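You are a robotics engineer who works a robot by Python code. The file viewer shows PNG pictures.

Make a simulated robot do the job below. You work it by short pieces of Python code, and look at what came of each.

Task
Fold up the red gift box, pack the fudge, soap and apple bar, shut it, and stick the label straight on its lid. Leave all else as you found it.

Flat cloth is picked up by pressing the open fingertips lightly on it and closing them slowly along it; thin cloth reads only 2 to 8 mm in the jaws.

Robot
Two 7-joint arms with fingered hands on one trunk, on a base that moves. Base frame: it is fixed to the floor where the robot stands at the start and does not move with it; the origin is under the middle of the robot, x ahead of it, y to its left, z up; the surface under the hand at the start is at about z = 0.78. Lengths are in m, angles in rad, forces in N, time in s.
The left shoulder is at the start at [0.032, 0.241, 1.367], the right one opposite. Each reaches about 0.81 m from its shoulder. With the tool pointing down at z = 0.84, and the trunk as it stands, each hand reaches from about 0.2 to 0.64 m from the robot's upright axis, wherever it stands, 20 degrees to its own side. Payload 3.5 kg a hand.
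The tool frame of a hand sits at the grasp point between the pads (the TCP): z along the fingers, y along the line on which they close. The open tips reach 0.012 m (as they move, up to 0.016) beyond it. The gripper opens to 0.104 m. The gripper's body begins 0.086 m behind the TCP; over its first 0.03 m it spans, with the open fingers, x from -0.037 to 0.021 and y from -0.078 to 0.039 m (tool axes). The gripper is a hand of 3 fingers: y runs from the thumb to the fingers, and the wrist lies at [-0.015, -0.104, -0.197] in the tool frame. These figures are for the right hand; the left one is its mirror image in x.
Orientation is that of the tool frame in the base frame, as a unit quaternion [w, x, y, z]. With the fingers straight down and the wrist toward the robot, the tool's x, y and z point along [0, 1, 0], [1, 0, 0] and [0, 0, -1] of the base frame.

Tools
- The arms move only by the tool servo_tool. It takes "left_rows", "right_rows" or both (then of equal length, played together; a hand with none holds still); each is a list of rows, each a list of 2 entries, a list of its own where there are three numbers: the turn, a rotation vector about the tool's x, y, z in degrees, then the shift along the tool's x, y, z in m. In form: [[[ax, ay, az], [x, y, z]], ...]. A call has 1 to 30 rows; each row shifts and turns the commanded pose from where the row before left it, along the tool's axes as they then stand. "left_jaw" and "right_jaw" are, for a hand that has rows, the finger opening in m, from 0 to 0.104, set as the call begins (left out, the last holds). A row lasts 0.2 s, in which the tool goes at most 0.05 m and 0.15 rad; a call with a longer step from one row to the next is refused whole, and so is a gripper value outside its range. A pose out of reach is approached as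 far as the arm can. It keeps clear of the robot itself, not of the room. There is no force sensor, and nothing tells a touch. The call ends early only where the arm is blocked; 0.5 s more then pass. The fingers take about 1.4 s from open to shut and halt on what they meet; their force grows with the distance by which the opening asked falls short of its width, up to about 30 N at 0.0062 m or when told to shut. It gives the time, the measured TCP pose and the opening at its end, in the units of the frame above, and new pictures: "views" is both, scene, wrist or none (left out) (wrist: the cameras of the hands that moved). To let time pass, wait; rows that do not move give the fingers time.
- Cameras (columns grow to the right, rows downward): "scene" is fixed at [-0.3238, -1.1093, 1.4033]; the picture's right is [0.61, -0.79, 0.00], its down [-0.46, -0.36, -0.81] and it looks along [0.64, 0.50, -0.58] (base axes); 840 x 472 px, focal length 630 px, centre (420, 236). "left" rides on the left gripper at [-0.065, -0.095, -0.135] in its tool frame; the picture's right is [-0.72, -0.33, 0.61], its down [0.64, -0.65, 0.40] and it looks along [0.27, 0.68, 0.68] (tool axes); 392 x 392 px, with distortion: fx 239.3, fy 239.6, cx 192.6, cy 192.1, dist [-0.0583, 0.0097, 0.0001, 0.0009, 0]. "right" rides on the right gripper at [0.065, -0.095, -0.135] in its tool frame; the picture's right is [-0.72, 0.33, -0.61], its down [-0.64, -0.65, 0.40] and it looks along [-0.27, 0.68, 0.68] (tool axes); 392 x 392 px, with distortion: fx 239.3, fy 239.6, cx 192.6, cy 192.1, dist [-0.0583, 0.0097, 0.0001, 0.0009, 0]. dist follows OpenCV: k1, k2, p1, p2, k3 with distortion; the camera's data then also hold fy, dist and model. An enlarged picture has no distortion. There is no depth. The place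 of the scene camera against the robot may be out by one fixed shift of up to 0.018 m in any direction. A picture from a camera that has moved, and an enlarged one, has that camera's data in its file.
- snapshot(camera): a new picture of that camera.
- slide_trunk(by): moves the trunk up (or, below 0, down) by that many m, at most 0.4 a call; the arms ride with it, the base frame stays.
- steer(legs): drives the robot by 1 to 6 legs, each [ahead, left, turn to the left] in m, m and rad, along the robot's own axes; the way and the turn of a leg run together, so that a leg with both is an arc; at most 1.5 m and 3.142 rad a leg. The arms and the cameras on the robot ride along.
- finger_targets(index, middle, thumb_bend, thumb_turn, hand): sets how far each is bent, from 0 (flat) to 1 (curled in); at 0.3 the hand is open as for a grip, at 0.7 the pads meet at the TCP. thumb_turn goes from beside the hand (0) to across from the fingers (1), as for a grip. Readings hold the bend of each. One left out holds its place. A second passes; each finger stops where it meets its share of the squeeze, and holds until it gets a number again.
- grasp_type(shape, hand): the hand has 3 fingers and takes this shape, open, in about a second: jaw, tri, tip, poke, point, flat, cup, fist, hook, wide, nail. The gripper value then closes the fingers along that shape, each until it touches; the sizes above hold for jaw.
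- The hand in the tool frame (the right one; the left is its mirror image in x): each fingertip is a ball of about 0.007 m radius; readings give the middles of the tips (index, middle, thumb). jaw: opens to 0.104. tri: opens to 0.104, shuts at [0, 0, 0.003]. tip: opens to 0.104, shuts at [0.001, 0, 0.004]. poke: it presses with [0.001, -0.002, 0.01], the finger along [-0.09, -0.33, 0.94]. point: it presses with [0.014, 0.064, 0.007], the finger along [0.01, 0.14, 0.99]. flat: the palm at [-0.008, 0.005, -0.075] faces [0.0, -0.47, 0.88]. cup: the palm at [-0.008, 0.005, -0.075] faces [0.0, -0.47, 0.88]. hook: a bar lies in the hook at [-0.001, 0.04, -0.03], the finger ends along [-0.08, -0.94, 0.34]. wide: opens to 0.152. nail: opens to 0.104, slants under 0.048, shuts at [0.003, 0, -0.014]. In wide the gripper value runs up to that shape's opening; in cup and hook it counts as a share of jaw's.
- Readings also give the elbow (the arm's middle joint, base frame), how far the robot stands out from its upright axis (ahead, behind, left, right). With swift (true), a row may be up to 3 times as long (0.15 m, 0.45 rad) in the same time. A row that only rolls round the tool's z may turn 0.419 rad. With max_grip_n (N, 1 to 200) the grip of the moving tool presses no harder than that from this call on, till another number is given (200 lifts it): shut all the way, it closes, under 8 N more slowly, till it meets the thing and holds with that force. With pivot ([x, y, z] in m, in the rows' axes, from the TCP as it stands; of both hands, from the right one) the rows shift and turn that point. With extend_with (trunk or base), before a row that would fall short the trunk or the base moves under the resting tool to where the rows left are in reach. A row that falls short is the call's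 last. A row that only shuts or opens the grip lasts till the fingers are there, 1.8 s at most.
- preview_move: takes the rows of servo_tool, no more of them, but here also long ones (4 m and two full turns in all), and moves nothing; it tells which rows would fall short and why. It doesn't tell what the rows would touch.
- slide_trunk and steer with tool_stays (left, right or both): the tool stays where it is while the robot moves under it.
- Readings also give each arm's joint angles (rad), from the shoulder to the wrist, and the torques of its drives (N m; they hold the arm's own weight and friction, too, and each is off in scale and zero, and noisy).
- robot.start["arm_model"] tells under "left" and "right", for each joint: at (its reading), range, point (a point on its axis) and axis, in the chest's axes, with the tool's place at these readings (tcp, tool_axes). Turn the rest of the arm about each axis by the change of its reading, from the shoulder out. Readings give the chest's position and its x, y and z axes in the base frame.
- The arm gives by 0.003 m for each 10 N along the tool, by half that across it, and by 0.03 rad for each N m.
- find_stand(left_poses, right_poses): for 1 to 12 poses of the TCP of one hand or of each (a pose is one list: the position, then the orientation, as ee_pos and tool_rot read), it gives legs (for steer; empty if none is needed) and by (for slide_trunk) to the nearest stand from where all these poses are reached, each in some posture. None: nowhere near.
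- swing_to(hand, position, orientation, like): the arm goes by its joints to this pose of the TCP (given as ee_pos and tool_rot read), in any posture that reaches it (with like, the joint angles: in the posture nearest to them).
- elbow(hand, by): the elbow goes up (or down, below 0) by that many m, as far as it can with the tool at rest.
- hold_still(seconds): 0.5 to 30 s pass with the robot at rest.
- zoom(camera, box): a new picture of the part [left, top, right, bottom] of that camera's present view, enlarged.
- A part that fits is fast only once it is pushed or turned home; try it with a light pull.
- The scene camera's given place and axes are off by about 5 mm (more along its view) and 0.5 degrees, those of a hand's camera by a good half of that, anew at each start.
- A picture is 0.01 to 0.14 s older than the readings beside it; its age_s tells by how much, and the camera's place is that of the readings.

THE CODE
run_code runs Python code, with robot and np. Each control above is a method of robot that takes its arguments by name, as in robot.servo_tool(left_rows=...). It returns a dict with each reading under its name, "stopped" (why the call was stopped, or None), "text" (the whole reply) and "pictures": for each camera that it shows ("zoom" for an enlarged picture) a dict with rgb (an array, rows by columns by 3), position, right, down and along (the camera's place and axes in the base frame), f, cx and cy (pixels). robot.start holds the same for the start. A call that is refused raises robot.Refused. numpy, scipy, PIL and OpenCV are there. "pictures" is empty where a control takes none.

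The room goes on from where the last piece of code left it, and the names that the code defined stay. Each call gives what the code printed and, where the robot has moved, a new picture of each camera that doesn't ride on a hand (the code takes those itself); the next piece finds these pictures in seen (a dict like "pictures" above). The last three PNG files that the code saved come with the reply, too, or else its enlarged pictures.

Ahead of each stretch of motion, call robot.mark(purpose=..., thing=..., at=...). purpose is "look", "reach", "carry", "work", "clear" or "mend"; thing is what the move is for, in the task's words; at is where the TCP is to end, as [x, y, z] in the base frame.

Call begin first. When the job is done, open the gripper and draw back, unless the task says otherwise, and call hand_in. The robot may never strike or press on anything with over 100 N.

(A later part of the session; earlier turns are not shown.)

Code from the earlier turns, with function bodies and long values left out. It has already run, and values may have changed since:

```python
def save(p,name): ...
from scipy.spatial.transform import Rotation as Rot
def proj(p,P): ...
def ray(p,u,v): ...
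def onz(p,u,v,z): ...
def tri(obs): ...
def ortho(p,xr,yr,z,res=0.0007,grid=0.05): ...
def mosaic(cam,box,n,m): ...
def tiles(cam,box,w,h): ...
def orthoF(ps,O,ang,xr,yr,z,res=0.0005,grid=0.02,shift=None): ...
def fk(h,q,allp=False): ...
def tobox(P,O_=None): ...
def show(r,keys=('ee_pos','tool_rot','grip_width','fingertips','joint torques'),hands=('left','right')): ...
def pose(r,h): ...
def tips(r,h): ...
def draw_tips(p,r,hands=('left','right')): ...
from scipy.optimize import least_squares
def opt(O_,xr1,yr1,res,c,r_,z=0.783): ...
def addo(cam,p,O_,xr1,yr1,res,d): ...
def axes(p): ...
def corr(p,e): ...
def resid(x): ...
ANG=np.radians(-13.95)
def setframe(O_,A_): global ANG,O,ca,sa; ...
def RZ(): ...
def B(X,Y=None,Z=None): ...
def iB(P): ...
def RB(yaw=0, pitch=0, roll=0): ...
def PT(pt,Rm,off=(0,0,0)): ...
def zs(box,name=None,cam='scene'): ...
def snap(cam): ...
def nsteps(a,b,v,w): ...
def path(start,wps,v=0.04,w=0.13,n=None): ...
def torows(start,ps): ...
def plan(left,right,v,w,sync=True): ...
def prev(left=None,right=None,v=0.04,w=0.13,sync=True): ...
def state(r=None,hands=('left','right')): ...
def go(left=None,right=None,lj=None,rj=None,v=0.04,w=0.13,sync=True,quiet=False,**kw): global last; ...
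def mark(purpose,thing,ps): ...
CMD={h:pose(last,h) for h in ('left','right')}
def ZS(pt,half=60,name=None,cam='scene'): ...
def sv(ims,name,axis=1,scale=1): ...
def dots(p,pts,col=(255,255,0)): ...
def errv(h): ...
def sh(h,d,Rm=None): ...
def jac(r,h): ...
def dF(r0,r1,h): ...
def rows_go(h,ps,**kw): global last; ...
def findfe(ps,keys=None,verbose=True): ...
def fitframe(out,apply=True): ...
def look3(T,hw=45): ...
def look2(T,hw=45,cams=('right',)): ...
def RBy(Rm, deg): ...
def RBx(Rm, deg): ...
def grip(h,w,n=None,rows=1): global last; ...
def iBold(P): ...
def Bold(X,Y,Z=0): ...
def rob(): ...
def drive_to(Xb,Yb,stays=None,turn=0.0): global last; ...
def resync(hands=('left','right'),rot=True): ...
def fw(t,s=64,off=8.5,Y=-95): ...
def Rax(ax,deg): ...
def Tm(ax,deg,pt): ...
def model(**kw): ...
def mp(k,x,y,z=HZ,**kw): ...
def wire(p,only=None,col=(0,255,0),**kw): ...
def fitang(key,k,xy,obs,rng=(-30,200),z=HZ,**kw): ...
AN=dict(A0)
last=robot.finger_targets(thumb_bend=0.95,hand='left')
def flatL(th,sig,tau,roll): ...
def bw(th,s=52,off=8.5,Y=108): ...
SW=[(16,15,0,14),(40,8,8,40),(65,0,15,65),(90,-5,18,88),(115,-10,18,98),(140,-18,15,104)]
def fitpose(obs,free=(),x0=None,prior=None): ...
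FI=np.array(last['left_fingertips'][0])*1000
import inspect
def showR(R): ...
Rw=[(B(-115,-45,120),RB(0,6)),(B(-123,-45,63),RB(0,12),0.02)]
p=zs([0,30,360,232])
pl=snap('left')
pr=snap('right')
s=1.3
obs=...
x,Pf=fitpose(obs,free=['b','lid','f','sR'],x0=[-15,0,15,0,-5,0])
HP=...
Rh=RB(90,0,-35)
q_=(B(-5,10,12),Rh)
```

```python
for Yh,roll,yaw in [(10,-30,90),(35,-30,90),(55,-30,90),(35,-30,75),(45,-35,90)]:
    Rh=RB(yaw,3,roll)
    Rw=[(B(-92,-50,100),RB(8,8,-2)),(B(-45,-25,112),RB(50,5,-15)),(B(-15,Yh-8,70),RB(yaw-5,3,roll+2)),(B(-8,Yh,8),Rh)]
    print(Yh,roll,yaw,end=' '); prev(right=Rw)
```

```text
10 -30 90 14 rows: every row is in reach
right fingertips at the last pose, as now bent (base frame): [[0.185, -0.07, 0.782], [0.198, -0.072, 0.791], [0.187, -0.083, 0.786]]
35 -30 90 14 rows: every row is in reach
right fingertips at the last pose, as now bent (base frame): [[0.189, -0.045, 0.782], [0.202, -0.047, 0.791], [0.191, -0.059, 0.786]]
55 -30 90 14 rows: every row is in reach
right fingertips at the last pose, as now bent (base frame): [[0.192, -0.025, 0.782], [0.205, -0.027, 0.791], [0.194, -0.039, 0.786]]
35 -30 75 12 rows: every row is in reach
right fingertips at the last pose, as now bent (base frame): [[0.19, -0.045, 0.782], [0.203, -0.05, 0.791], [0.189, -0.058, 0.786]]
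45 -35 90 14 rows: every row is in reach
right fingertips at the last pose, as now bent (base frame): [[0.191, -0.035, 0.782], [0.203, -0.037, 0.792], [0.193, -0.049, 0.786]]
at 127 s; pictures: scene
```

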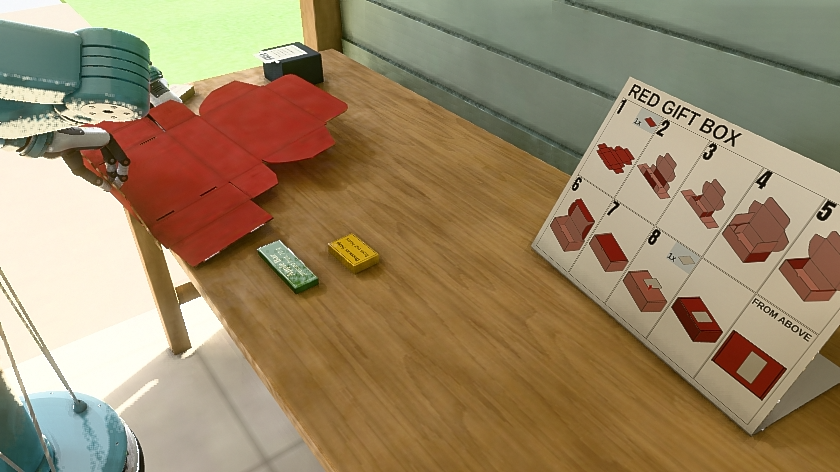

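```python
Rh=RB(90,3,-30)
Rw=[(B(-99,-51,72),RB(1,11,0),0.008),(B(-92,-48,104),RB(8,8,-2)),(B(-45,-15,115),RB(50,5,-15)),(B(-15,42,72),RB(87,3,-28)),(B(-10,50,48),Rh)]
mark('reach','floor of the red gift box',(B(-8,50,8),Rh))
go(right=Rw,rj=0.06,max_grip_n=200)
p=zs([0,30,360,232]); pl=snap('left'); pr=snap('right')
sv([draw_tips(p,last)],'s.png',scale=1.3); sv([pl['rgb'],pr['rgb']],'h.png',scale=2)
```

```text
t 130.0 stopped None
  right tcp [-11.4  48.6  47.1] err [-1.4 -1.4 -0.9] rot err [0.1 0.1 0.2] w 0.0599 elbow [-103. -278.  404.]
    tips box [[-15.9, 85.5, 43.0], [0.1, 85.0, 50.7], [-9.2, 10.7, 42.6]] tool [[6.1, 36.8, 3.1], [-11.6, 36.3, 4.4], [0.3, -38.1, 3.1]]
    q [1.66, 0.216, -2.29, 1.854, 0.019, -0.483, 0.958] tau [11.68, -0.37, 4.28, 1.78, -0.3, -0.03, 0.13]
at 130 s; pictures: scene, s.png, h.png
```

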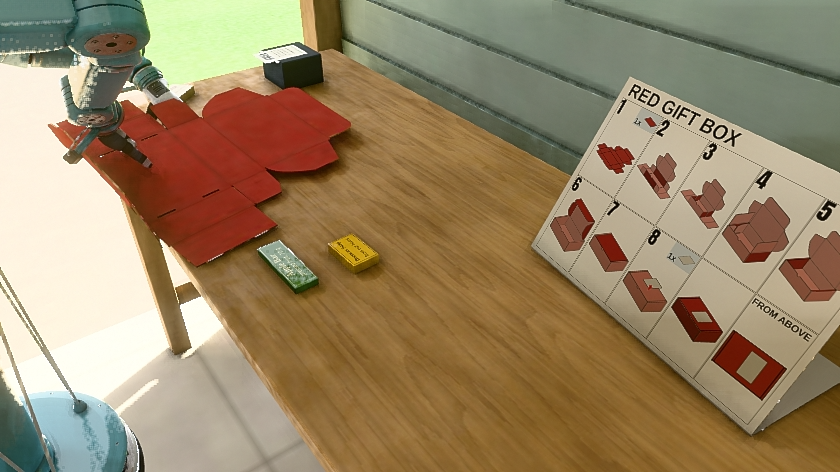

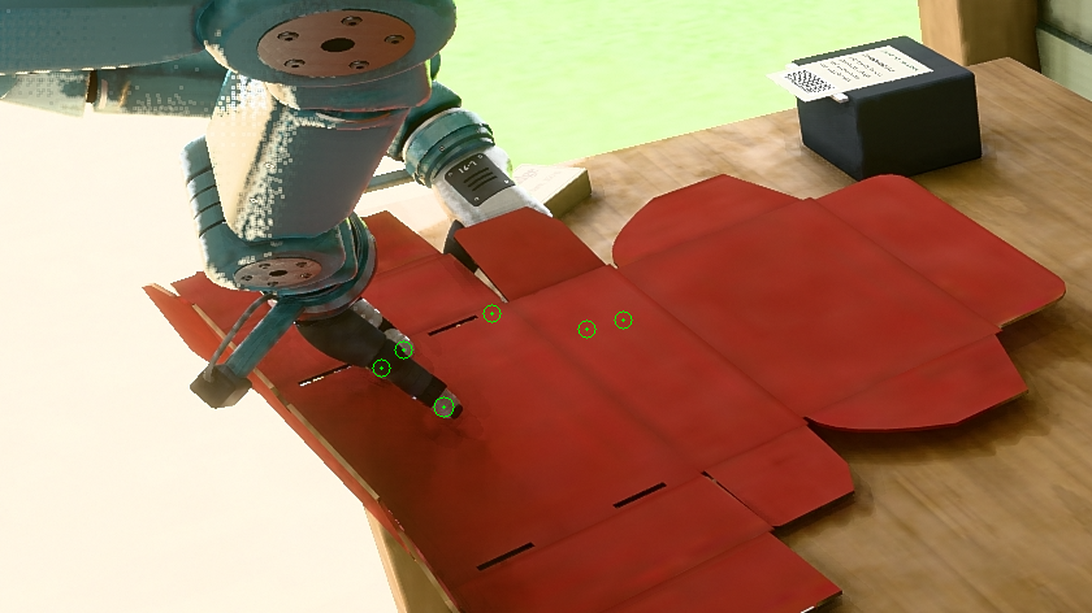

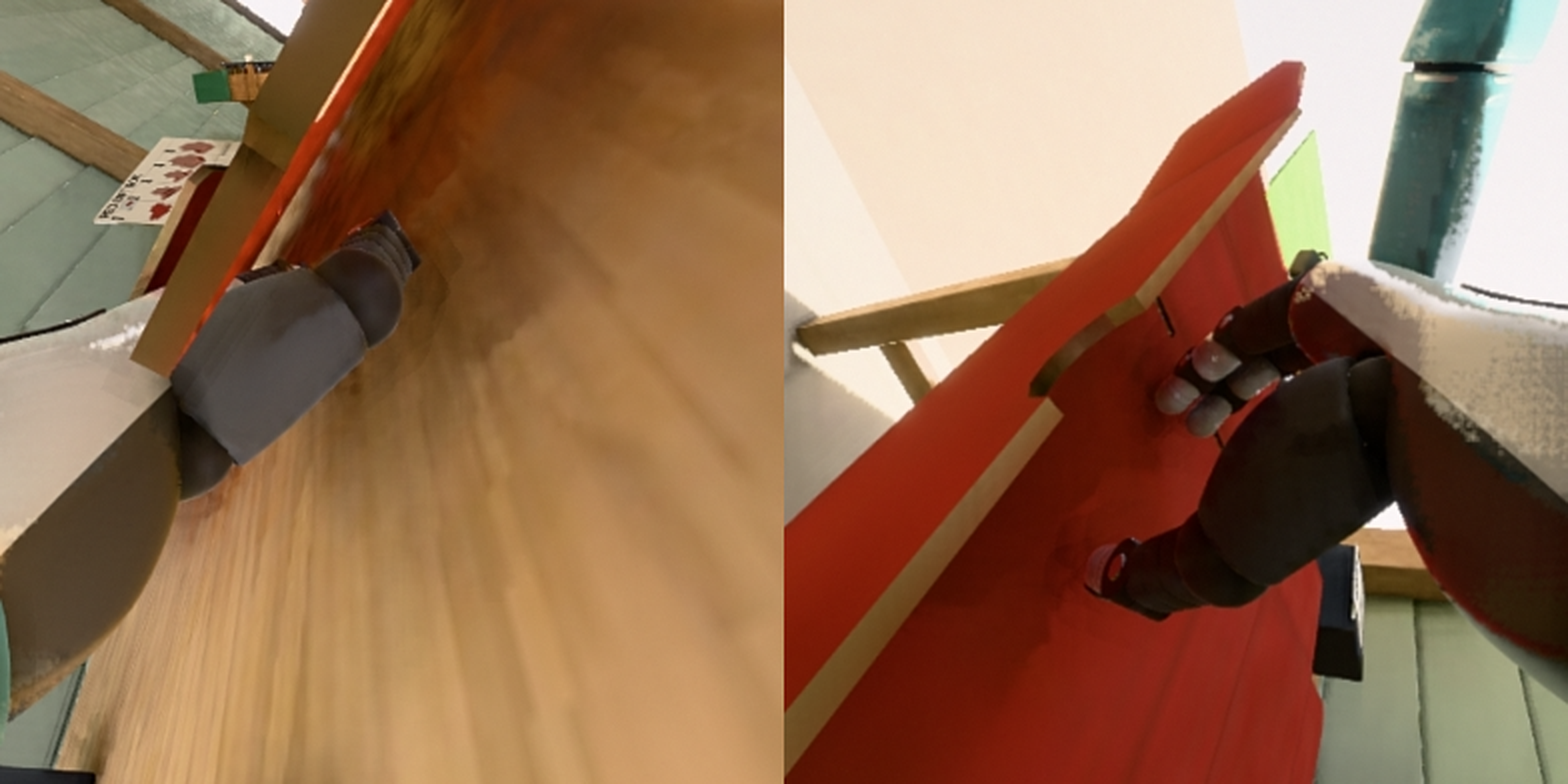

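```python
AN.update(f=68)
s=1.3
obs=[(p,(453/s,325/s),'floor',(43,118.6)),(p,(639/s,495/s),'floor',(43,-118.6)),(p,(506/s,557/s),'floor',(-43,-118.6)),(p,(325/s,375.5/s),'floor',(-43,118.6)),
     (p,(616/s,266/s),'lid',(159,114)),(p,(805/s,418/s),'lid',(159,-114)),(p,(810/s,198/s),'lid',(317,114)),(p,(1000/s,328/s),'lid',(317,-114)),
     (p,(841/s,592/s),'iR',(75,-285)),(p,(385/s,212/s),'iL',(75,285)),(pl,(65.5,179),'iL',(75,285)),(pr,((1166-784)/2,317/2),'floor',(-43,118.6)),(pr,((1047-784)/2,368/2),'f',(-148,0,1.4))]
x,Pf=fitpose(obs,free=['b','lid','f','sR','sL'],x0=[0,0,15,0,-5,0])
for k,xy in [('floor',(0,0)),('floor',(-81,-125)),('floor',(-81,125)),('floor',(81,125)),('floor',(81,-125)),('b',(159,122)),('sL',(82,203)),('iL',(75,285)),('f',(-158.5,-45))]:
    print(k,xy,Pf(k,xy).round(1))
print(iB(pl['position']))
```

```text
pose [ 2.7 -1.3 22.7  6.8 -2.4  0.1] {'b': np.float64(0.5), 'lid': np.float64(-1.0), 'f': np.float64(72.7), 'sR': np.float64(5.4), 'sL': np.float64(-0.7)} rms 0.78
floor (0, 0) [ 2.6 -1.6 25.4]
floor (-81, -125) [ -77.9 -125.7    7.3]
floor (-81, 125) [-78.8 122.6  36.8]
floor (81, 125) [ 83.1 122.4  43.6]
floor (81, -125) [  84.  -125.9   14.1]
b (159, 122) [161.  119.2  47.1]
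sL (82, 203) [ 83.9 200.   51.9]
iL (75, 285) [ 76.6 281.5  60.2]
f (-158.5, -45) [-102.9  -54.8   88.3]
[ 54.59462262 313.53176806  58.83534595]
at 130 s; pictures: none, as the robot has not moved
```

```python
r0=last
go(right=[(B(-7,50,22),Rh,0.02),(B(-7,50,9.5),Rh,0.008)])
print(dF(r0,last,'right'),dF(r0,last,'left'))
state(hands=('left',))
p=zs([0,30,360,232]); pl=snap('left'); pr=snap('right')
sv([draw_tips(p,last)],'s.png',scale=1.3); sv([pl['rgb'],pr['rgb']],'h.png',scale=2)
fe=findfe(tiles('scene',[90,110,290,270],140,79))
```

```text
t 131.0 stopped None
  right tcp [-9.6 53.2 18.8] err [-2.6  3.2  9.3] rot err [ 0.4 -0.3 -0. ] w 0.0611 elbow [-108. -279.  366.]
    tips box [[-12.5, 89.8, 13.8], [1.8, 89.7, 22.3], [-3.2, 13.7, 18.1]] tool [[5.0, 36.4, 4.5], [-11.6, 36.3, 4.4], [-5.2, -39.6, 2.1]]
    q [1.541, 0.216, -2.253, 1.765, 0.009, -0.475, 0.874] tau [5.23, 0.97, -1.74, -1.61, 0.82, -0.33, 0.24]
[-6.3 -4.2 24.2] [ 1.6  1.7 -3.9]
t 131.0 stopped None
  left tcp [147.6 194.3 -34.5] err [ 1.7  0.7 -2.3] rot err [ 0.8 -0.2 -0.1] w 0.0581 elbow [-142.  355.  230.]
    tips box [[128.2, 107.0, 4.2], [152.8, 95.6, 7.5], [86.1, 165.8, 6.3]] tool [[-12.5, 94.1, -21.8], [11.7, 105.4, -16.5], [-51.0, 38.2, -46.9]]
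    q [0.841, 0.394, -0.586, 0.696, 1.639, -1.127, -1.901] tau [13.89, 2.54, 3.13, 4.82, 1.77, -0.57, 0.18]
{'tRF': [4.8, 11.3]}
at 131 s; pictures: scene, s.png, h.png
```

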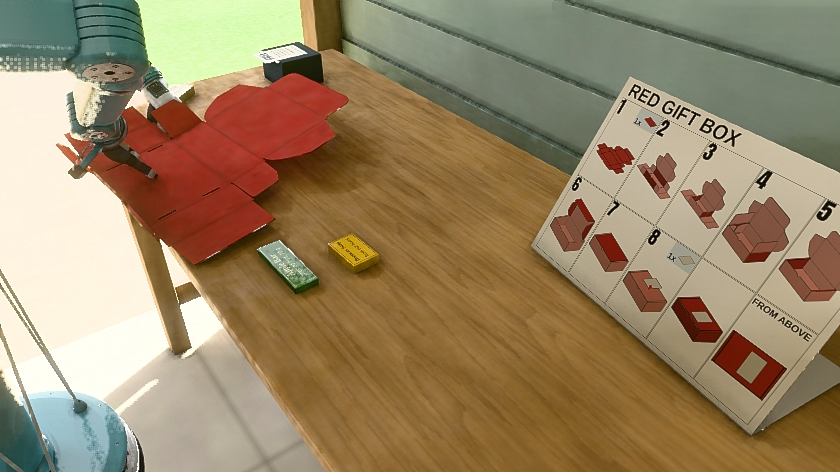

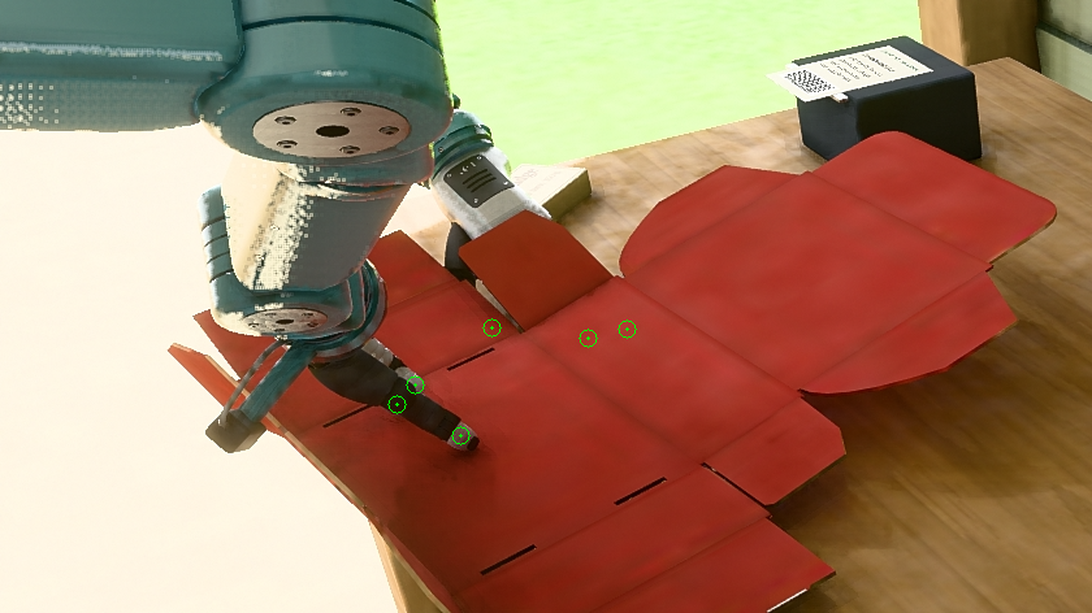

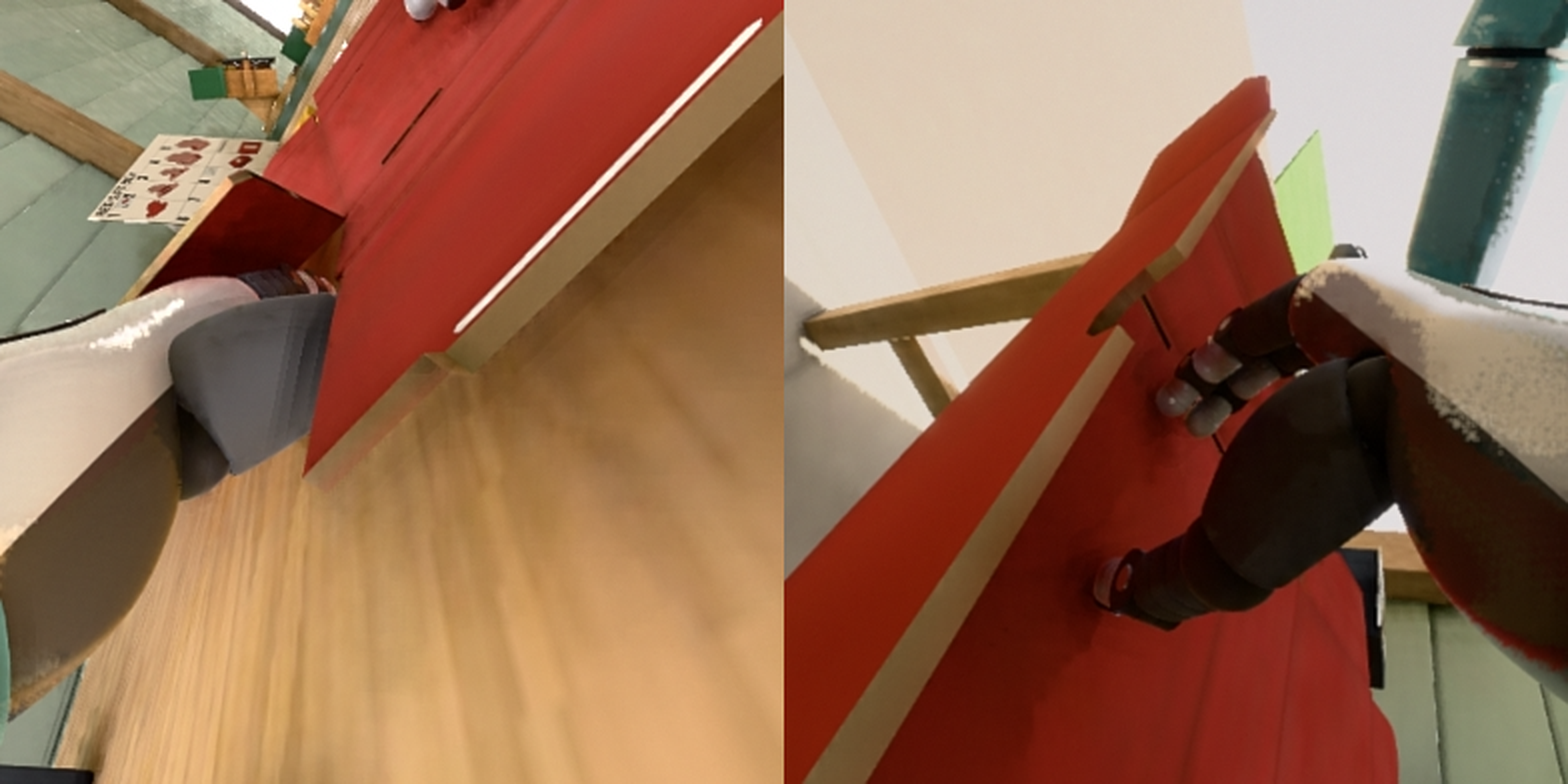

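```python
s=1.3
obs=[(p,(471/s,358.5/s),'floor',(43,118.6)),(p,(640/s,491/s),'floor',(43,-118.6)),(p,(508/s,560/s),'floor',(-43,-118.6)),
     (p,(617/s,277/s),'lid',(159,114)),(p,(801/s,392/s),'lid',(159,-114)),(p,(810/s,173/s),'lid',(317,114)),(p,(991/s,267/s),'lid',(317,-114)),
     (p,(835/s,573/s),'iR',(75,-285)),(p,(400/s,231/s),'iL',(75,285)),(pl,(152,239),'iL',(75,285)),(pr,((1157-784)/2,322/2),'floor',(-43,118.6)),(pl,(411/2,126/2),'floor',(43,118.6)),(pr,((1100-784)/2,318/2),'f',(-148,0,1.4)),(p,(461/s,247/s),'ebL',(86,198))]
x,Pf=fitpose(obs,free=['b','lid','f','sR','sL','ebL'],x0=[0,0,5,0,-5,0])
for k,xy in [('floor',(0,0)),('floor',(-81,-125)),('floor',(-81,125)),('floor',(81,125)),('floor',(81,-125)),('b',(159,122)),('sL',(82,165)),('sL',(82,203)),('iL',(75,285)),('f',(-158.5,-45))]:
    print(k,xy,Pf(k,xy).round(1))
```

```text
pose [ 6.3 -0.2  6.8 -0.7 -7.3 -0.9] {'b': np.float64(5.9), 'lid': np.float64(-0.7), 'f': np.float64(72.5), 'sR': np.float64(0.8), 'sL': np.float64(10.0), 'ebL': np.float64(36.7)} rms 0.96
floor (0, 0) [ 6.  -0.2  9.5]
floor (-81, -125) [ -76.5 -123.9    0.6]
floor (-81, 125) [-72.2 126.   -2. ]
floor (81, 125) [ 88.4 123.5  18.5]
floor (81, -125) [  84.2 -126.4   21.1]
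b (159, 122) [164.2 119.4  36.3]
sL (82, 165) [ 89.2 162.7  25.1]
sL (82, 203) [ 89.  200.2  31.2]
iL (75, 285) [ 81.6 281.2  43.7]
f (-158.5, -45) [-106.1  -42.7   69.3]
at 131 s; pictures: none, as the robot has not moved
```

```python
setframe(B(6,-0.2,0)[:2],ANG+np.radians(-0.9))
def bwp(th,s=48,Y=102,off=8.5):
    a=np.array(SW,float); v=[np.interp(th,a[:,0],a[:,i]) for i in (1,2,3)]
    return PT(bw(th,s=s,Y=Y,off=off),flatL(th,*v),FI)
Lw=[bwp(30,50),bwp(40,50),bwp(52),bwp(65)]
prev(left=Lw+[bwp(90),bwp(115),bwp(140)],v=0.012,w=0.1)
mark('work','back wall of the red gift box',bwp(138))
go(left=Lw,right=[sh('right',[0,0,-1.5])],v=0.012,w=0.1)
print(dF(r0,last,'right'),dF(r0,last,'left'))
p=zs([0,0,400,225]); pl=snap('left'); pr=snap('right')
sv([draw_tips(p,last)],'s.png',scale=1.3); sv([pl['rgb'],pr['rgb']],'h.png',scale=2)
```

```text
19 rows: left hand would fall short: row 14, 15, 16, 17, 18, 19 (row 14: joint 7 at its end (1 is at the shoulder); short by 0.005 m and 0.035 rad; another posture of the arm reaches the last pose; with extend_with the robot looks for a place from which the rows are in reach)
left fingertips at the last pose, as now bent (base frame): [[0.269, 0.003, 0.821], [0.262, -0.015, 0.836], [0.294, 0.07, 0.811]]
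t 133.7 stopped None
  left tcp [186.  170.2  39.8] err [2.5 2.4 0. ] rot err [ 0.5 -0.1  0.3] w 0.0522 elbow [-169.  356.  221.]
    tips box [[115.9, 105.4, 35.5], [130.3, 88.3, 53.7], [114.9, 170.9, 21.2]] tool [[-15.1, 92.2, -20.1], [11.2, 98.8, -10.4], [-45.3, 37.3, -44.1]]
    q [0.759, 0.387, -0.396, 0.85, 1.744, -1.15, -2.833] tau [12.64, 0.05, 2.08, 5.36, 2.21, -1.56, 0.41]
  right tcp [-15.8  51.1  17.1] err [-2.   1.1  9.1] rot err [ 0.1 -0.4  0.1] w 0.0594 elbow [-108. -278.  365.]
    tips box [[-18.9, 85.8, 12.9], [-5.6, 87.4, 20.9], [-8.7, 11.8, 16.1]] tool [[4.3, 34.5, 4.1], [-11.2, 36.0, 4.0], [-5.2, -39.6, 2.1]]
    q [1.532, 0.225, -2.246, 1.759, -0.007, -0.464, 0.874] tau [5.34, -1.06, -0.9, -0.25, 0.87, 0.01, 0.31]
[-4.2 -5.4 22.1] [ 5.8  4.5 -4.6]
at 134 s; pictures: scene, s.png, h.png
```

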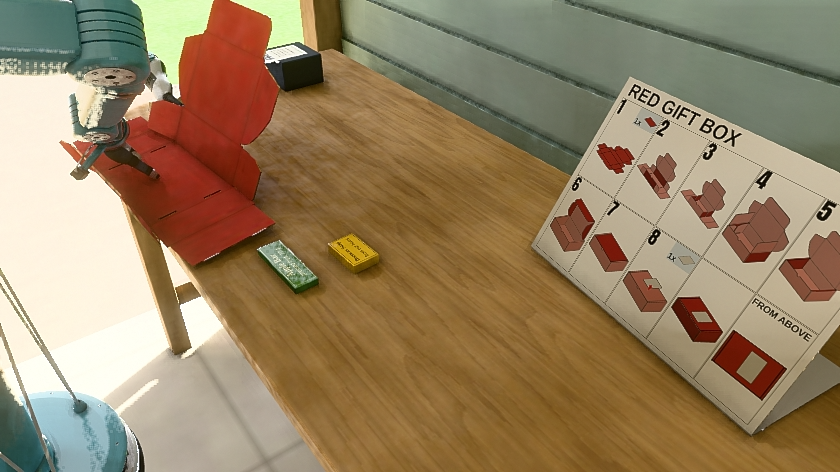

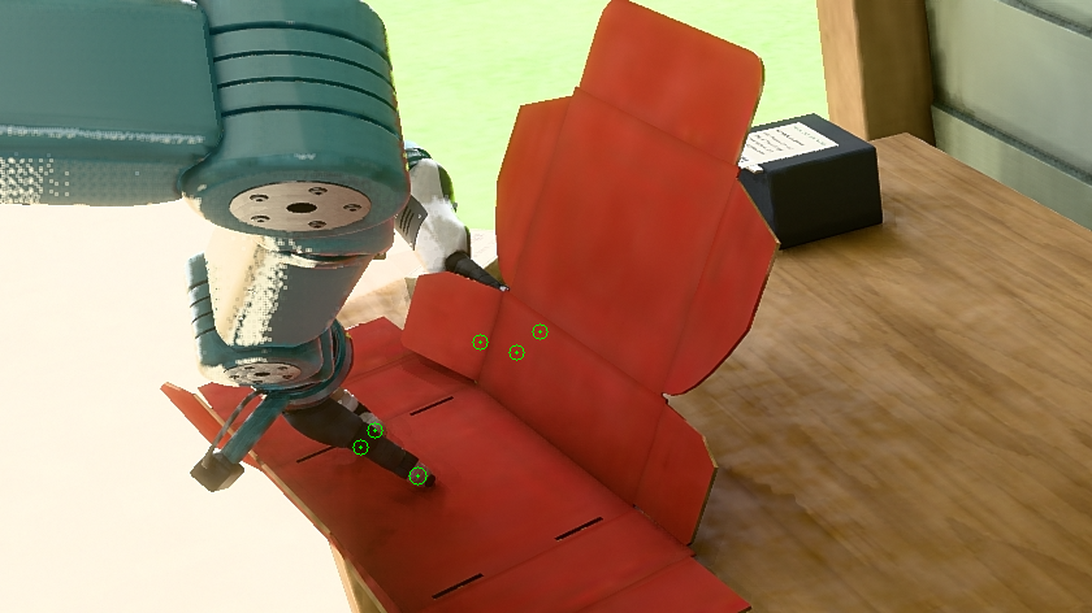

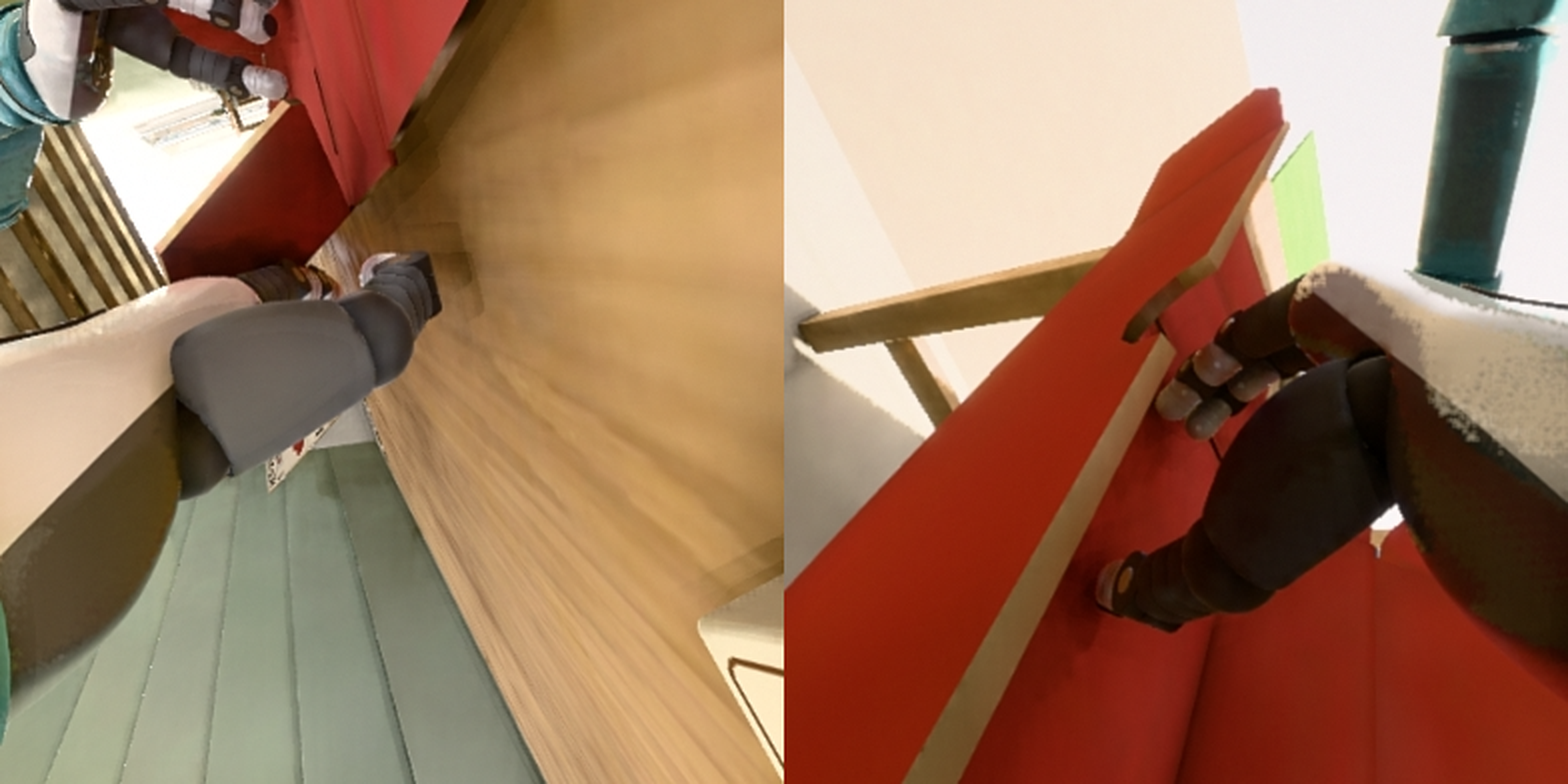

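```python
s=1.3
obs=[(p,(431/s,406/s),'floor',(43,118.6)),(p,(579/s,528/s),'floor',(43,-118.6)),(p,(457/s,586/s),'floor',(-43,-118.6)),
     (p,(508/s,289/s),'lid',(159,114)),(p,(664/s,396/s),'lid',(159,-114)),(p,(577/s,89/s),'lid',(317,114)),(p,(738/s,166/s),'lid',(317,-114)),
     (p,(385/s,318/s),'iL',(75,285)),(pl,(326/2,110/2),'floor',(43,118.6)),(pr,((1133-784)/2,322/2),'f',(-148,0,1.4)),(p,(402/s,344/s),'ebL',(86,198)),(pl,(290/2,101/2),'ebL',(86,198,0))]
AN.update(b=52,ebL=30)
x,Pf=fitpose(obs,free=['b','lid','f','sL','ebL'],x0=[0,0,5,0,-5,0])
for k,xy in [('floor',(0,0)),('floor',(-81,-125)),('floor',(-81,125)),('floor',(81,125)),('floor',(81,-125)),('b',(159,122))]:
    print(k,xy,Pf(k,xy).round(1))
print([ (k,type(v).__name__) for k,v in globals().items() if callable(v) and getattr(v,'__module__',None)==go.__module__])
print([j['range'] for j in robot.start['arm_model']['left']['joints']] if 'joints' in robot.start['arm_model']['left'] else robot.start['arm_model']['left'])
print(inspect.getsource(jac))
```

```text
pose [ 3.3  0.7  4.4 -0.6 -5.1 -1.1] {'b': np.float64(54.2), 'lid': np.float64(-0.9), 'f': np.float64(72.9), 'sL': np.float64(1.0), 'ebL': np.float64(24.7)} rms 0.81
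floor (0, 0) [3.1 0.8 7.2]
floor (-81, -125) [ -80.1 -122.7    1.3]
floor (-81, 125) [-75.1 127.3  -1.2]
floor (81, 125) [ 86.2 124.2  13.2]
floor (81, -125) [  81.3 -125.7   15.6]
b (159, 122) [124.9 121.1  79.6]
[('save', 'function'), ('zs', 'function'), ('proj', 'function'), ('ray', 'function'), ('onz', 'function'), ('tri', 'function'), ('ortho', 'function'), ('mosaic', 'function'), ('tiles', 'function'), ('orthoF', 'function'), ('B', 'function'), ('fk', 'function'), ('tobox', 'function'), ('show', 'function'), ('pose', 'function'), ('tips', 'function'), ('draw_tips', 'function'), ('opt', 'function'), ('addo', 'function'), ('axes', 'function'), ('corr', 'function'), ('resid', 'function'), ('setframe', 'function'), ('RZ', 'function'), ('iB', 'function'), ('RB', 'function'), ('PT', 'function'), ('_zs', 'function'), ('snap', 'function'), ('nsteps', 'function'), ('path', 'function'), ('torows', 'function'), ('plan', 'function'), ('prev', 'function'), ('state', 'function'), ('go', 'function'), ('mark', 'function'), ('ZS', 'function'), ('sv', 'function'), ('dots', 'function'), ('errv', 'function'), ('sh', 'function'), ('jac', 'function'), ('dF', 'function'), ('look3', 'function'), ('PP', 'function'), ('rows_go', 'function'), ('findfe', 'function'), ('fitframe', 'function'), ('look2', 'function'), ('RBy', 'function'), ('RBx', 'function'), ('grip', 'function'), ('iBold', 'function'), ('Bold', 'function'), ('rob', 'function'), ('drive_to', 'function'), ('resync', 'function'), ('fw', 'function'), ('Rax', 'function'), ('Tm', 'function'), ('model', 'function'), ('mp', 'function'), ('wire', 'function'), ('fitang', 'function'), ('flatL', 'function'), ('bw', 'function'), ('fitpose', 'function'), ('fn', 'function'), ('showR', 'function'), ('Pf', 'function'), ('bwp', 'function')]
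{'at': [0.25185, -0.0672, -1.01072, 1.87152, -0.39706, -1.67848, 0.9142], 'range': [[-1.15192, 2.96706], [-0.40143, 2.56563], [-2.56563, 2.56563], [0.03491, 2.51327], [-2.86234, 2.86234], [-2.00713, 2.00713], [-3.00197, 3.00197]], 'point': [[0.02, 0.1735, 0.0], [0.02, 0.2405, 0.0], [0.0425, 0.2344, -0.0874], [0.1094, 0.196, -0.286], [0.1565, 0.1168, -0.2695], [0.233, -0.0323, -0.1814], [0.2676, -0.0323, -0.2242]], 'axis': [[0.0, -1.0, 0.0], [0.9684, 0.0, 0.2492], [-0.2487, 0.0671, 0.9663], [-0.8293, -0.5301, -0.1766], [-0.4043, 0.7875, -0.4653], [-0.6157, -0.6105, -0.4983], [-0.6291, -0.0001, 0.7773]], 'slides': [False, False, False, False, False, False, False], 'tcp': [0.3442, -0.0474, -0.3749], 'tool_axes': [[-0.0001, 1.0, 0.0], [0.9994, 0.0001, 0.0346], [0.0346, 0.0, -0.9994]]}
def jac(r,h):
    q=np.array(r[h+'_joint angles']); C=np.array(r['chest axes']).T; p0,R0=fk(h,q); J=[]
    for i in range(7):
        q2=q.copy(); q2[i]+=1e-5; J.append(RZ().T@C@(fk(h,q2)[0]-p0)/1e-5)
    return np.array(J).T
at 134 s; pictures: none, as the robot has not moved
```

```python
AM=robot.start['arm_model']
def chain(h,q):
    m=AM[h]; T=np.eye(4); pts=[]
    for i in range(7):
        a=np.array(m['axis'][i]); a/=np.linalg.norm(a); pt=np.array(m['point'][i])
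        pts.append(T[:3,:3]@pt+T[:3,3])
        Rj=Rot.from_rotvec(a*(q[i]-m['at'][i])).as_matrix(); Tj=np.eye(4); Tj[:3,:3]=Rj; Tj[:3,3]=pt-Rj@pt; T=T@Tj
    return np.array(pts),T[:3,:3]@np.array(m['tcp'])+T[:3,3],T[:3,:3]@np.array(m['tool_axes']).T
def chest(dx=0,dy=0,dz=0,dturn=0,r=None):
    r=r or last; C=np.array(r['chest axes']).T; c=np.array(r['chest position']); x,y,h=r['robot x, y, heading']
    Rt=Rot.from_euler('z',dturn,degrees=True).as_matrix(); b=np.array([x,y,0])
    return b+Rt@(c-b)+RZ()@np.array([dx,dy,dz])/1000,Rt@C
def ik(h,ps,q0=None,ch=None,wq=0.002,qref=None,lim=True):
    c,C=ch or chest(); q0=np.array(last[h+'_joint angles'] if q0 is None else q0,float); qref=q0 if qref is None else np.array(qref)
    rg=np.array(AM[h]['range']); pt=C.T@(ps[0]-c); Rt=C.T@ps[1]
    def res(q):
        _,p_,R_=chain(h,q); return np.r_[(p_-pt),0.2*Rot.from_matrix(R_@Rt.T).as_rotvec(),wq*(q-qref)]
    s=least_squares(res,np.clip(q0,rg[:,0]+1e-3,rg[:,1]-1e-3),bounds=(rg[:,0],rg[:,1]) if lim else (-9,9),xtol=1e-5,ftol=1e-7)
    pts,_,_=chain(h,s.x); e=np.linalg.norm(s.fun[:6])*1000
    return s.x,e,iB(pts@C.T+c)
def ikpath(h,W,q0=None,ch=None,verbose=True,**kw):
    q=q0; out=[]
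    for ps in W:
        q,e,pts=ik(h,ps,q,ch,**kw); out.append((q,e,pts))
        if verbose: print(' q',q.round(2),'e %.1f'%e,'elbow',pts[3].round(0),'wrist',pts[5].round(0))
    return out
def ikall(h,ps,ch=None,n=24,seed=0):
    rg=np.array(AM[h]['range']); rs=np.random.RandomState(seed); S=[]
    for i in range(n):
        q,e,pts=ik(h,ps,rs.uniform(rg[:,0],rg[:,1]),ch,wq=0.0005)
        if e<1.5: S.append((np.minimum(q-rg[:,0],rg[:,1]-q).min(),q,pts))
    S.sort(key=lambda a:-a[0]); return S
setframe(B(3,0.7,0)[:2],ANG+np.radians(-1.1))
ikpath('left',[CMD['left']]+[bwp(t) for t in (75,90,105,120,140)],lim=False);
print()
for m_,q_,pts in ikall('left',bwp(140)): print(round(m_,2),q_.round(2),pts[3].round(0))
```

```text
 q [ 0.75  0.39 -0.39  0.86  1.75 -1.15 -2.83] e 0.0 elbow [-181.  350.  218.] wrist [ 90. 346. 148.]
 q [ 0.71  0.39 -0.37  0.94  1.76 -1.14 -2.96] e 0.0 elbow [-189.  353.  213.] wrist [ 84. 344. 153.]
 q [ 0.59  0.43 -0.32  1.14  1.76 -1.09 -3.11] e 0.0 elbow [-218.  365.  196.] wrist [ 58. 342. 158.]
 q [ 0.49  0.45 -0.29  1.29  1.76 -1.04 -3.16] e 0.0 elbow [-242.  374.  186.] wrist [ 34. 340. 158.]
 q [ 0.41  0.46 -0.26  1.39  1.75 -0.99 -3.23] e 0.0 elbow [-264.  379.  178.] wrist [ 12. 338. 156.]
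 q [ 0.34  0.48 -0.25  1.48  1.73 -0.96 -3.29] e 0.0 elbow [-283.  383.  173.] wrist [ -8. 335. 152.]

1.03 [ 0.8   0.89 -1.22  1.48 -0.35  0.49 -0.71] [-223.  466.  274.]
1.03 [ 0.71  0.86 -1.07  1.48 -0.53  0.52 -0.58] [-233.  461.  260.]
1.03 [ 0.79  0.88 -1.19  1.48 -0.38  0.49 -0.68] [-225.  465.  272.]
1.03 [ 0.67  0.84 -1.    1.48 -0.62  0.54 -0.52] [-238.  459.  253.]
1.03 [ 0.52  0.76 -0.74  1.48 -0.92  0.64 -0.33] [-255.  444.  226.]
1.03 [ 0.64  0.83 -0.95  1.48 -0.69  0.56 -0.47] [-241.  456.  248.]
0.79 [ 1.17  0.91 -1.77  1.48  0.36  0.49 -1.23] [-187.  467.  322.]
0.55 [ 0.32  0.15  0.15  1.48 -1.78  1.31 -0.16] [-285.  299.  145.]
0.32 [ 1.3   0.88 -1.97  1.48 -2.54 -0.54  1.75] [-172.  462.  340.]
0.32 [ 0.62  0.82 -0.92  1.48  2.42 -0.57  2.69] [-243.  455.  245.]
0.31 [ 0.62  0.82 -0.92  1.48  2.42 -0.57  2.69] [-243.  455.  245.]
0.28 [ 1.48  0.8  -2.28  1.48  0.93  0.65 -1.6 ] [-148.  447.  367.]
0.09 [ 1.52 -0.31  2.35  1.48  2.45  1.85 -1.45] [-92. 170. 362.]
0.0 [ 0.67 -0.4   1.    1.48 -2.56  1.9  -0.54] [-216.  153.  195.]
0.0 [ 1.4  -0.4   2.14  1.48  2.66  1.94 -1.31] [-108.  147.  335.]
0.0 [ 1.62  0.68 -2.57  1.48 -1.94 -0.8   1.42] [-124.  422.  391.]
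at 134 s; pictures: none, as the robot has not moved
```

```python
HPL={'idx':FI,'mid':(10.6,105.5,-19.7),'ik':(-12,27,-62),'mk':(11,30,-60),'th':(-48.5,42.3,-53.4),'thb':(-35,-15,-85),'cam':(-65,-95,-135)}
SW2=[(65,0,15,65),(90,-8,16,76),(115,-18,12,80),(140,-26,6,82)]
def bwp(th,s=54,Y=100,off=8.5):
    a=np.array(SW2,float); v=[np.interp(th,a[:,0],a[:,i]) for i in (1,2,3)]
    return PT(bw(th,s=s,Y=Y,off=off),flatL(th,*v),FI)
for t in (65,90,115,140):
    q_=bwp(t); tr=np.radians(t); n=np.array([np.sin(tr),0,-np.cos(tr)]); es=np.array([np.cos(tr),0,np.sin(tr)])
    o={}
    for k,v in HPL.items():
        P=iB(q_[0]+q_[1]@(np.array(v)/1000)); d=P-[81,0,1.4]; o[k]='s%d n%d Y%d Z%d'%(d@es,d@n,P[1],P[2])
    print(t,o)
ikpath('left',[bwp(t) for t in (75,90,105,120,140)],lim=False);
prev(left=[bwp(t) for t in (75,90,105,120,140)],v=0.012,w=0.1)
```

```text
65 {'idx': 's53 n8 Y99 Z46', 'mid': 's72 n8 Y83 Z63', 'ik': 's74 n9 Y175 Z64', 'mk': 's95 n9 Y165 Z83', 'th': 's34 n9 Y167 Z28', 'thb': 's64 n9 Y227 Z55', 'cam': 's59 n4 Y326 Z53'}
90 {'idx': 's54 n8 Y99 Z55', 'mid': 's71 n11 Y82 Z73', 'ik': 's75 n19 Y174 Z76', 'mk': 's95 n24 Y163 Z96', 'th': 's36 n9 Y168 Z37', 'thb': 's66 n21 Y226 Z68', 'cam': 's65 n21 Y325 Z67'}
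115 {'idx': 's53 n8 Y99 Z53', 'mid': 's69 n17 Y81 Z71', 'ik': 's68 n32 Y172 Z77', 'mk': 's85 n44 Y161 Z97', 'th': 's37 n7 Y168 Z38', 'thb': 's60 n34 Y224 Z71', 'cam': 's59 n43 Y323 Z73'}
140 {'idx': 's54 n8 Y100 Z42', 'mid': 's63 n20 Y80 Z58', 'ik': 's60 n42 Y169 Z73', 'mk': 's71 n59 Y156 Z92', 'th': 's41 n7 Y169 Z33', 'thb': 's53 n46 Y222 Z71', 'cam': 's52 n61 Y319 Z82'}
 q [ 0.76  0.39 -0.39  0.88  1.76 -1.17 -2.89] e 0.0 elbow [-179.  350.  220.] wrist [ 93. 343. 158.]
 q [ 0.69  0.42 -0.38  1.04  1.75 -1.15 -2.92] e 0.0 elbow [-197.  361.  210.] wrist [ 79. 341. 165.]
 q [ 0.66  0.44 -0.38  1.09  1.76 -1.17 -2.95] e 0.0 elbow [-204.  366.  207.] wrist [ 72. 341. 166.]
 q [ 0.63  0.46 -0.39  1.16  1.74 -1.17 -2.94] e 0.0 elbow [-211.  372.  205.] wrist [ 65. 337. 171.]
 q [ 0.59  0.5  -0.42  1.29  1.67 -1.14 -2.88] e 0.0 elbow [-223.  383.  202.] wrist [ 50. 327. 180.]
7 rows: every row is in reach
left fingertips at the last pose, as now bent (base frame): [[0.27, 0.003, 0.82], [0.269, -0.019, 0.838], [0.298, 0.064, 0.814]]
at 134 s; pictures: scene
```

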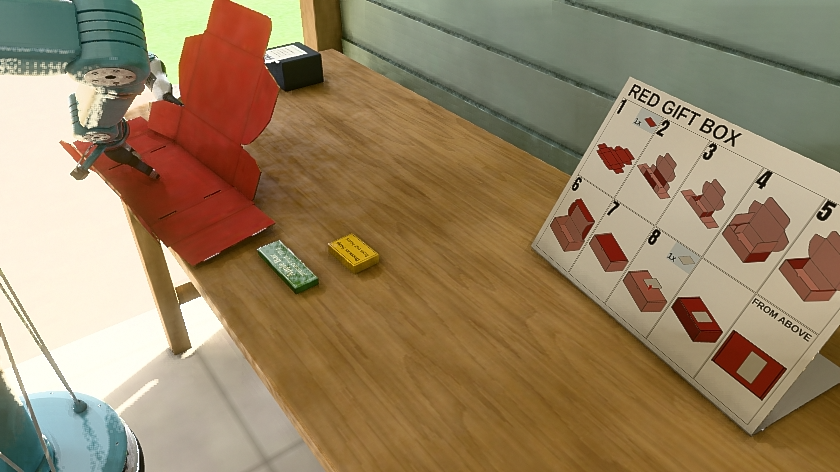

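```python
SW2=[(65,0,15,65),(90,-10,16,76),(115,-22,12,80),(140,-31,6,83),(155,-33,4,86)]
go(left=[bwp(t) for t in (78,90,105,122)],v=0.012,w=0.1)
state(hands=('right',))
print(dF(r0,last,'right'),dF(r0,last,'left'))
p=zs([0,0,400,225]); pl=snap('left'); pr=snap('right')
sv([draw_tips(p,last)],'s.png',scale=1.3); sv([pl['rgb'],pr['rgb']],'h.png',scale=2)
```

```text
t 135.8 stopped None
  left tcp [149.9 148.1  76.4] err [4.9 1.4 4.5] rot err [ 0.5 -0.  -0.1] w 0.054 elbow [-194.  369.  219.]
    tips box [[74.0, 99.0, 56.0], [69.5, 81.4, 72.0], [86.2, 166.0, 44.6]] tool [[-10.0, 90.4, -17.6], [10.8, 102.7, -16.4], [-45.3, 37.3, -44.1]]
    q [0.712, 0.463, -0.456, 1.108, 1.735, -1.216, -2.93] tau [7.43, 2.08, -0.61, 3.63, 0.67, -2.45, 0.2]
t 135.8 stopped None
  right tcp [-19.3  51.8  16.8] err [-1.6  2.8  8.8] rot err [-1.1 -0.2  0.2] w 0.0602 elbow [-108. -288.  363.]
    tips box [[-24.7, 86.4, 13.5], [-9.9, 89.3, 21.2], [-12.7, 14.0, 14.3]] tool [[5.4, 34.6, 3.2], [-11.3, 37.0, 4.2], [-3.5, -38.2, 2.1]]
    q [1.518, 0.241, -2.232, 1.754, -0.028, -0.445, 0.878] tau [6.29, -0.44, -0.96, -0.08, 0.84, -0.28, 0.15]
[-3.3 -2.6 18.6] [9.8 1.9 3.1]
at 136 s; pictures: scene, s.png, h.png
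```

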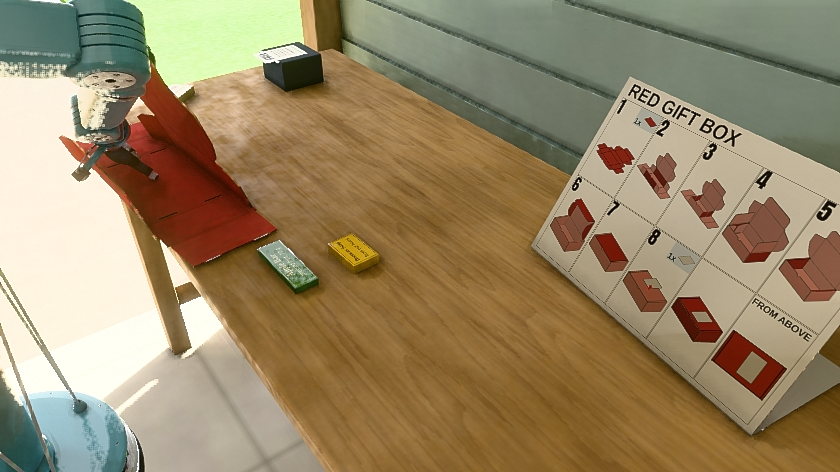

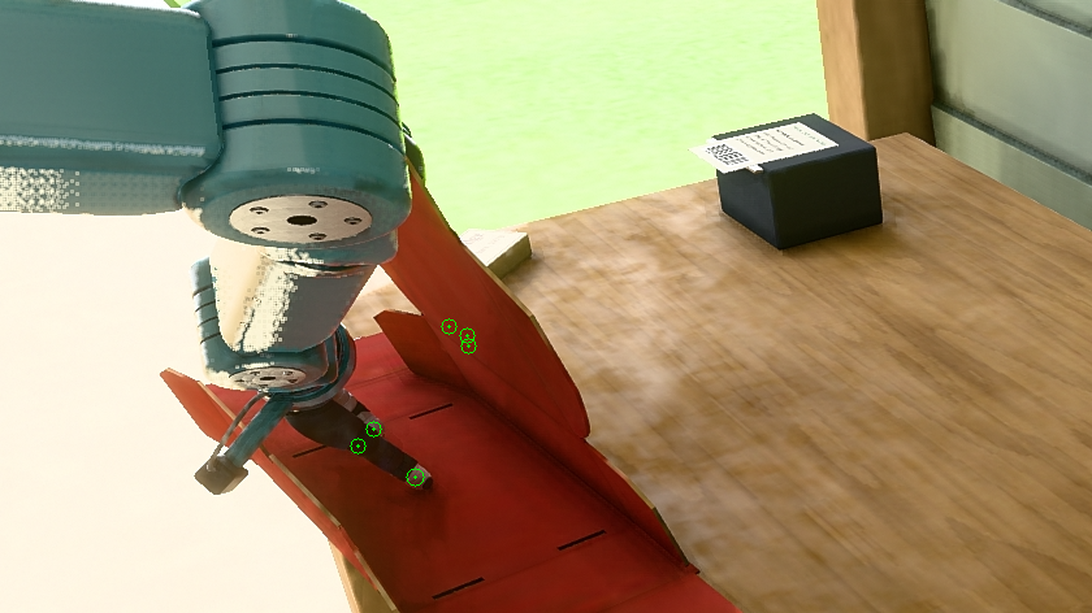

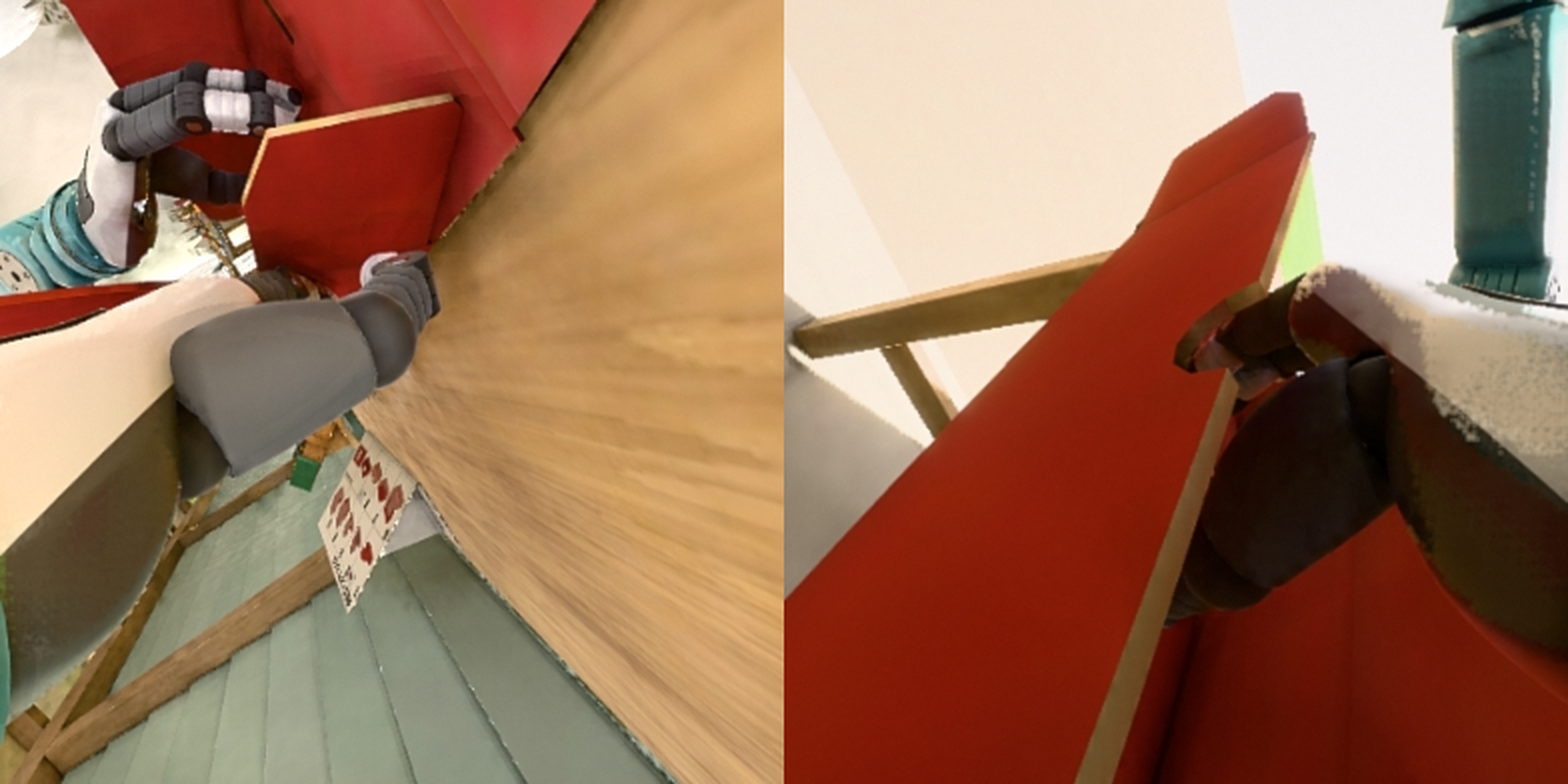

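```python
s=1.3
obs=[(p,(431/s,411.5/s),'floor',(43,118.6)),(p,(582/s,540/s),'floor',(43,-118.6)),(p,(459/s,588/s),'floor',(-43,-118.6)),
     (p,(589/s,438/s),'lid',(161,-114)),(p,(697/s,571/s),'sR',(82,-203)),(pl,(517/2,131/2),'sL',(82,203)),(pl,(452/2,95/2),'ebL',(87,199,1.4)),(pl,(266/2,131/2),'ebL',(140,199,1.4)),(pl,(244/2,204/2),'ebL',(152.5,175,1.4)),(pr,((1188-784)/2,345/2),'f',(-148,0,1.4))]
AN.update(b=106,ebL=12)
x,Pf=fitpose(obs,free=['b','f','ebL'],x0=[0,0,2,0,-2,0])
for k,xy in [('floor',(0,0)),('floor',(-81,-125)),('floor',(-81,125)),('floor',(81,125)),('floor',(81,-125)),('b',(159,122))]:
    print(k,xy,Pf(k,xy).round(1))
p2=snap('scene')
sv([wire(p,b=x[6],f=x[7],ebL=x[8])],'s.png',scale=1.3)
```

```text
pose [-0.   3.6 -0.2  1.5  2.2  1. ] {'b': np.float64(105.7), 'f': np.float64(69.7), 'ebL': np.float64(15.8)} rms 1.28
floor (0, 0) [0.1 3.5 2.6]
floor (-81, -125) [ -78.7 -122.9    2.2]
floor (-81, 125) [-83. 127.   9.]
floor (81, 125) [ 78.9 129.9   2.9]
floor (81, -125) [  83.2 -119.9   -3.8]
b (159, 122) [ 59.2 124.6  76.9]
at 136 s; pictures: s.png
```

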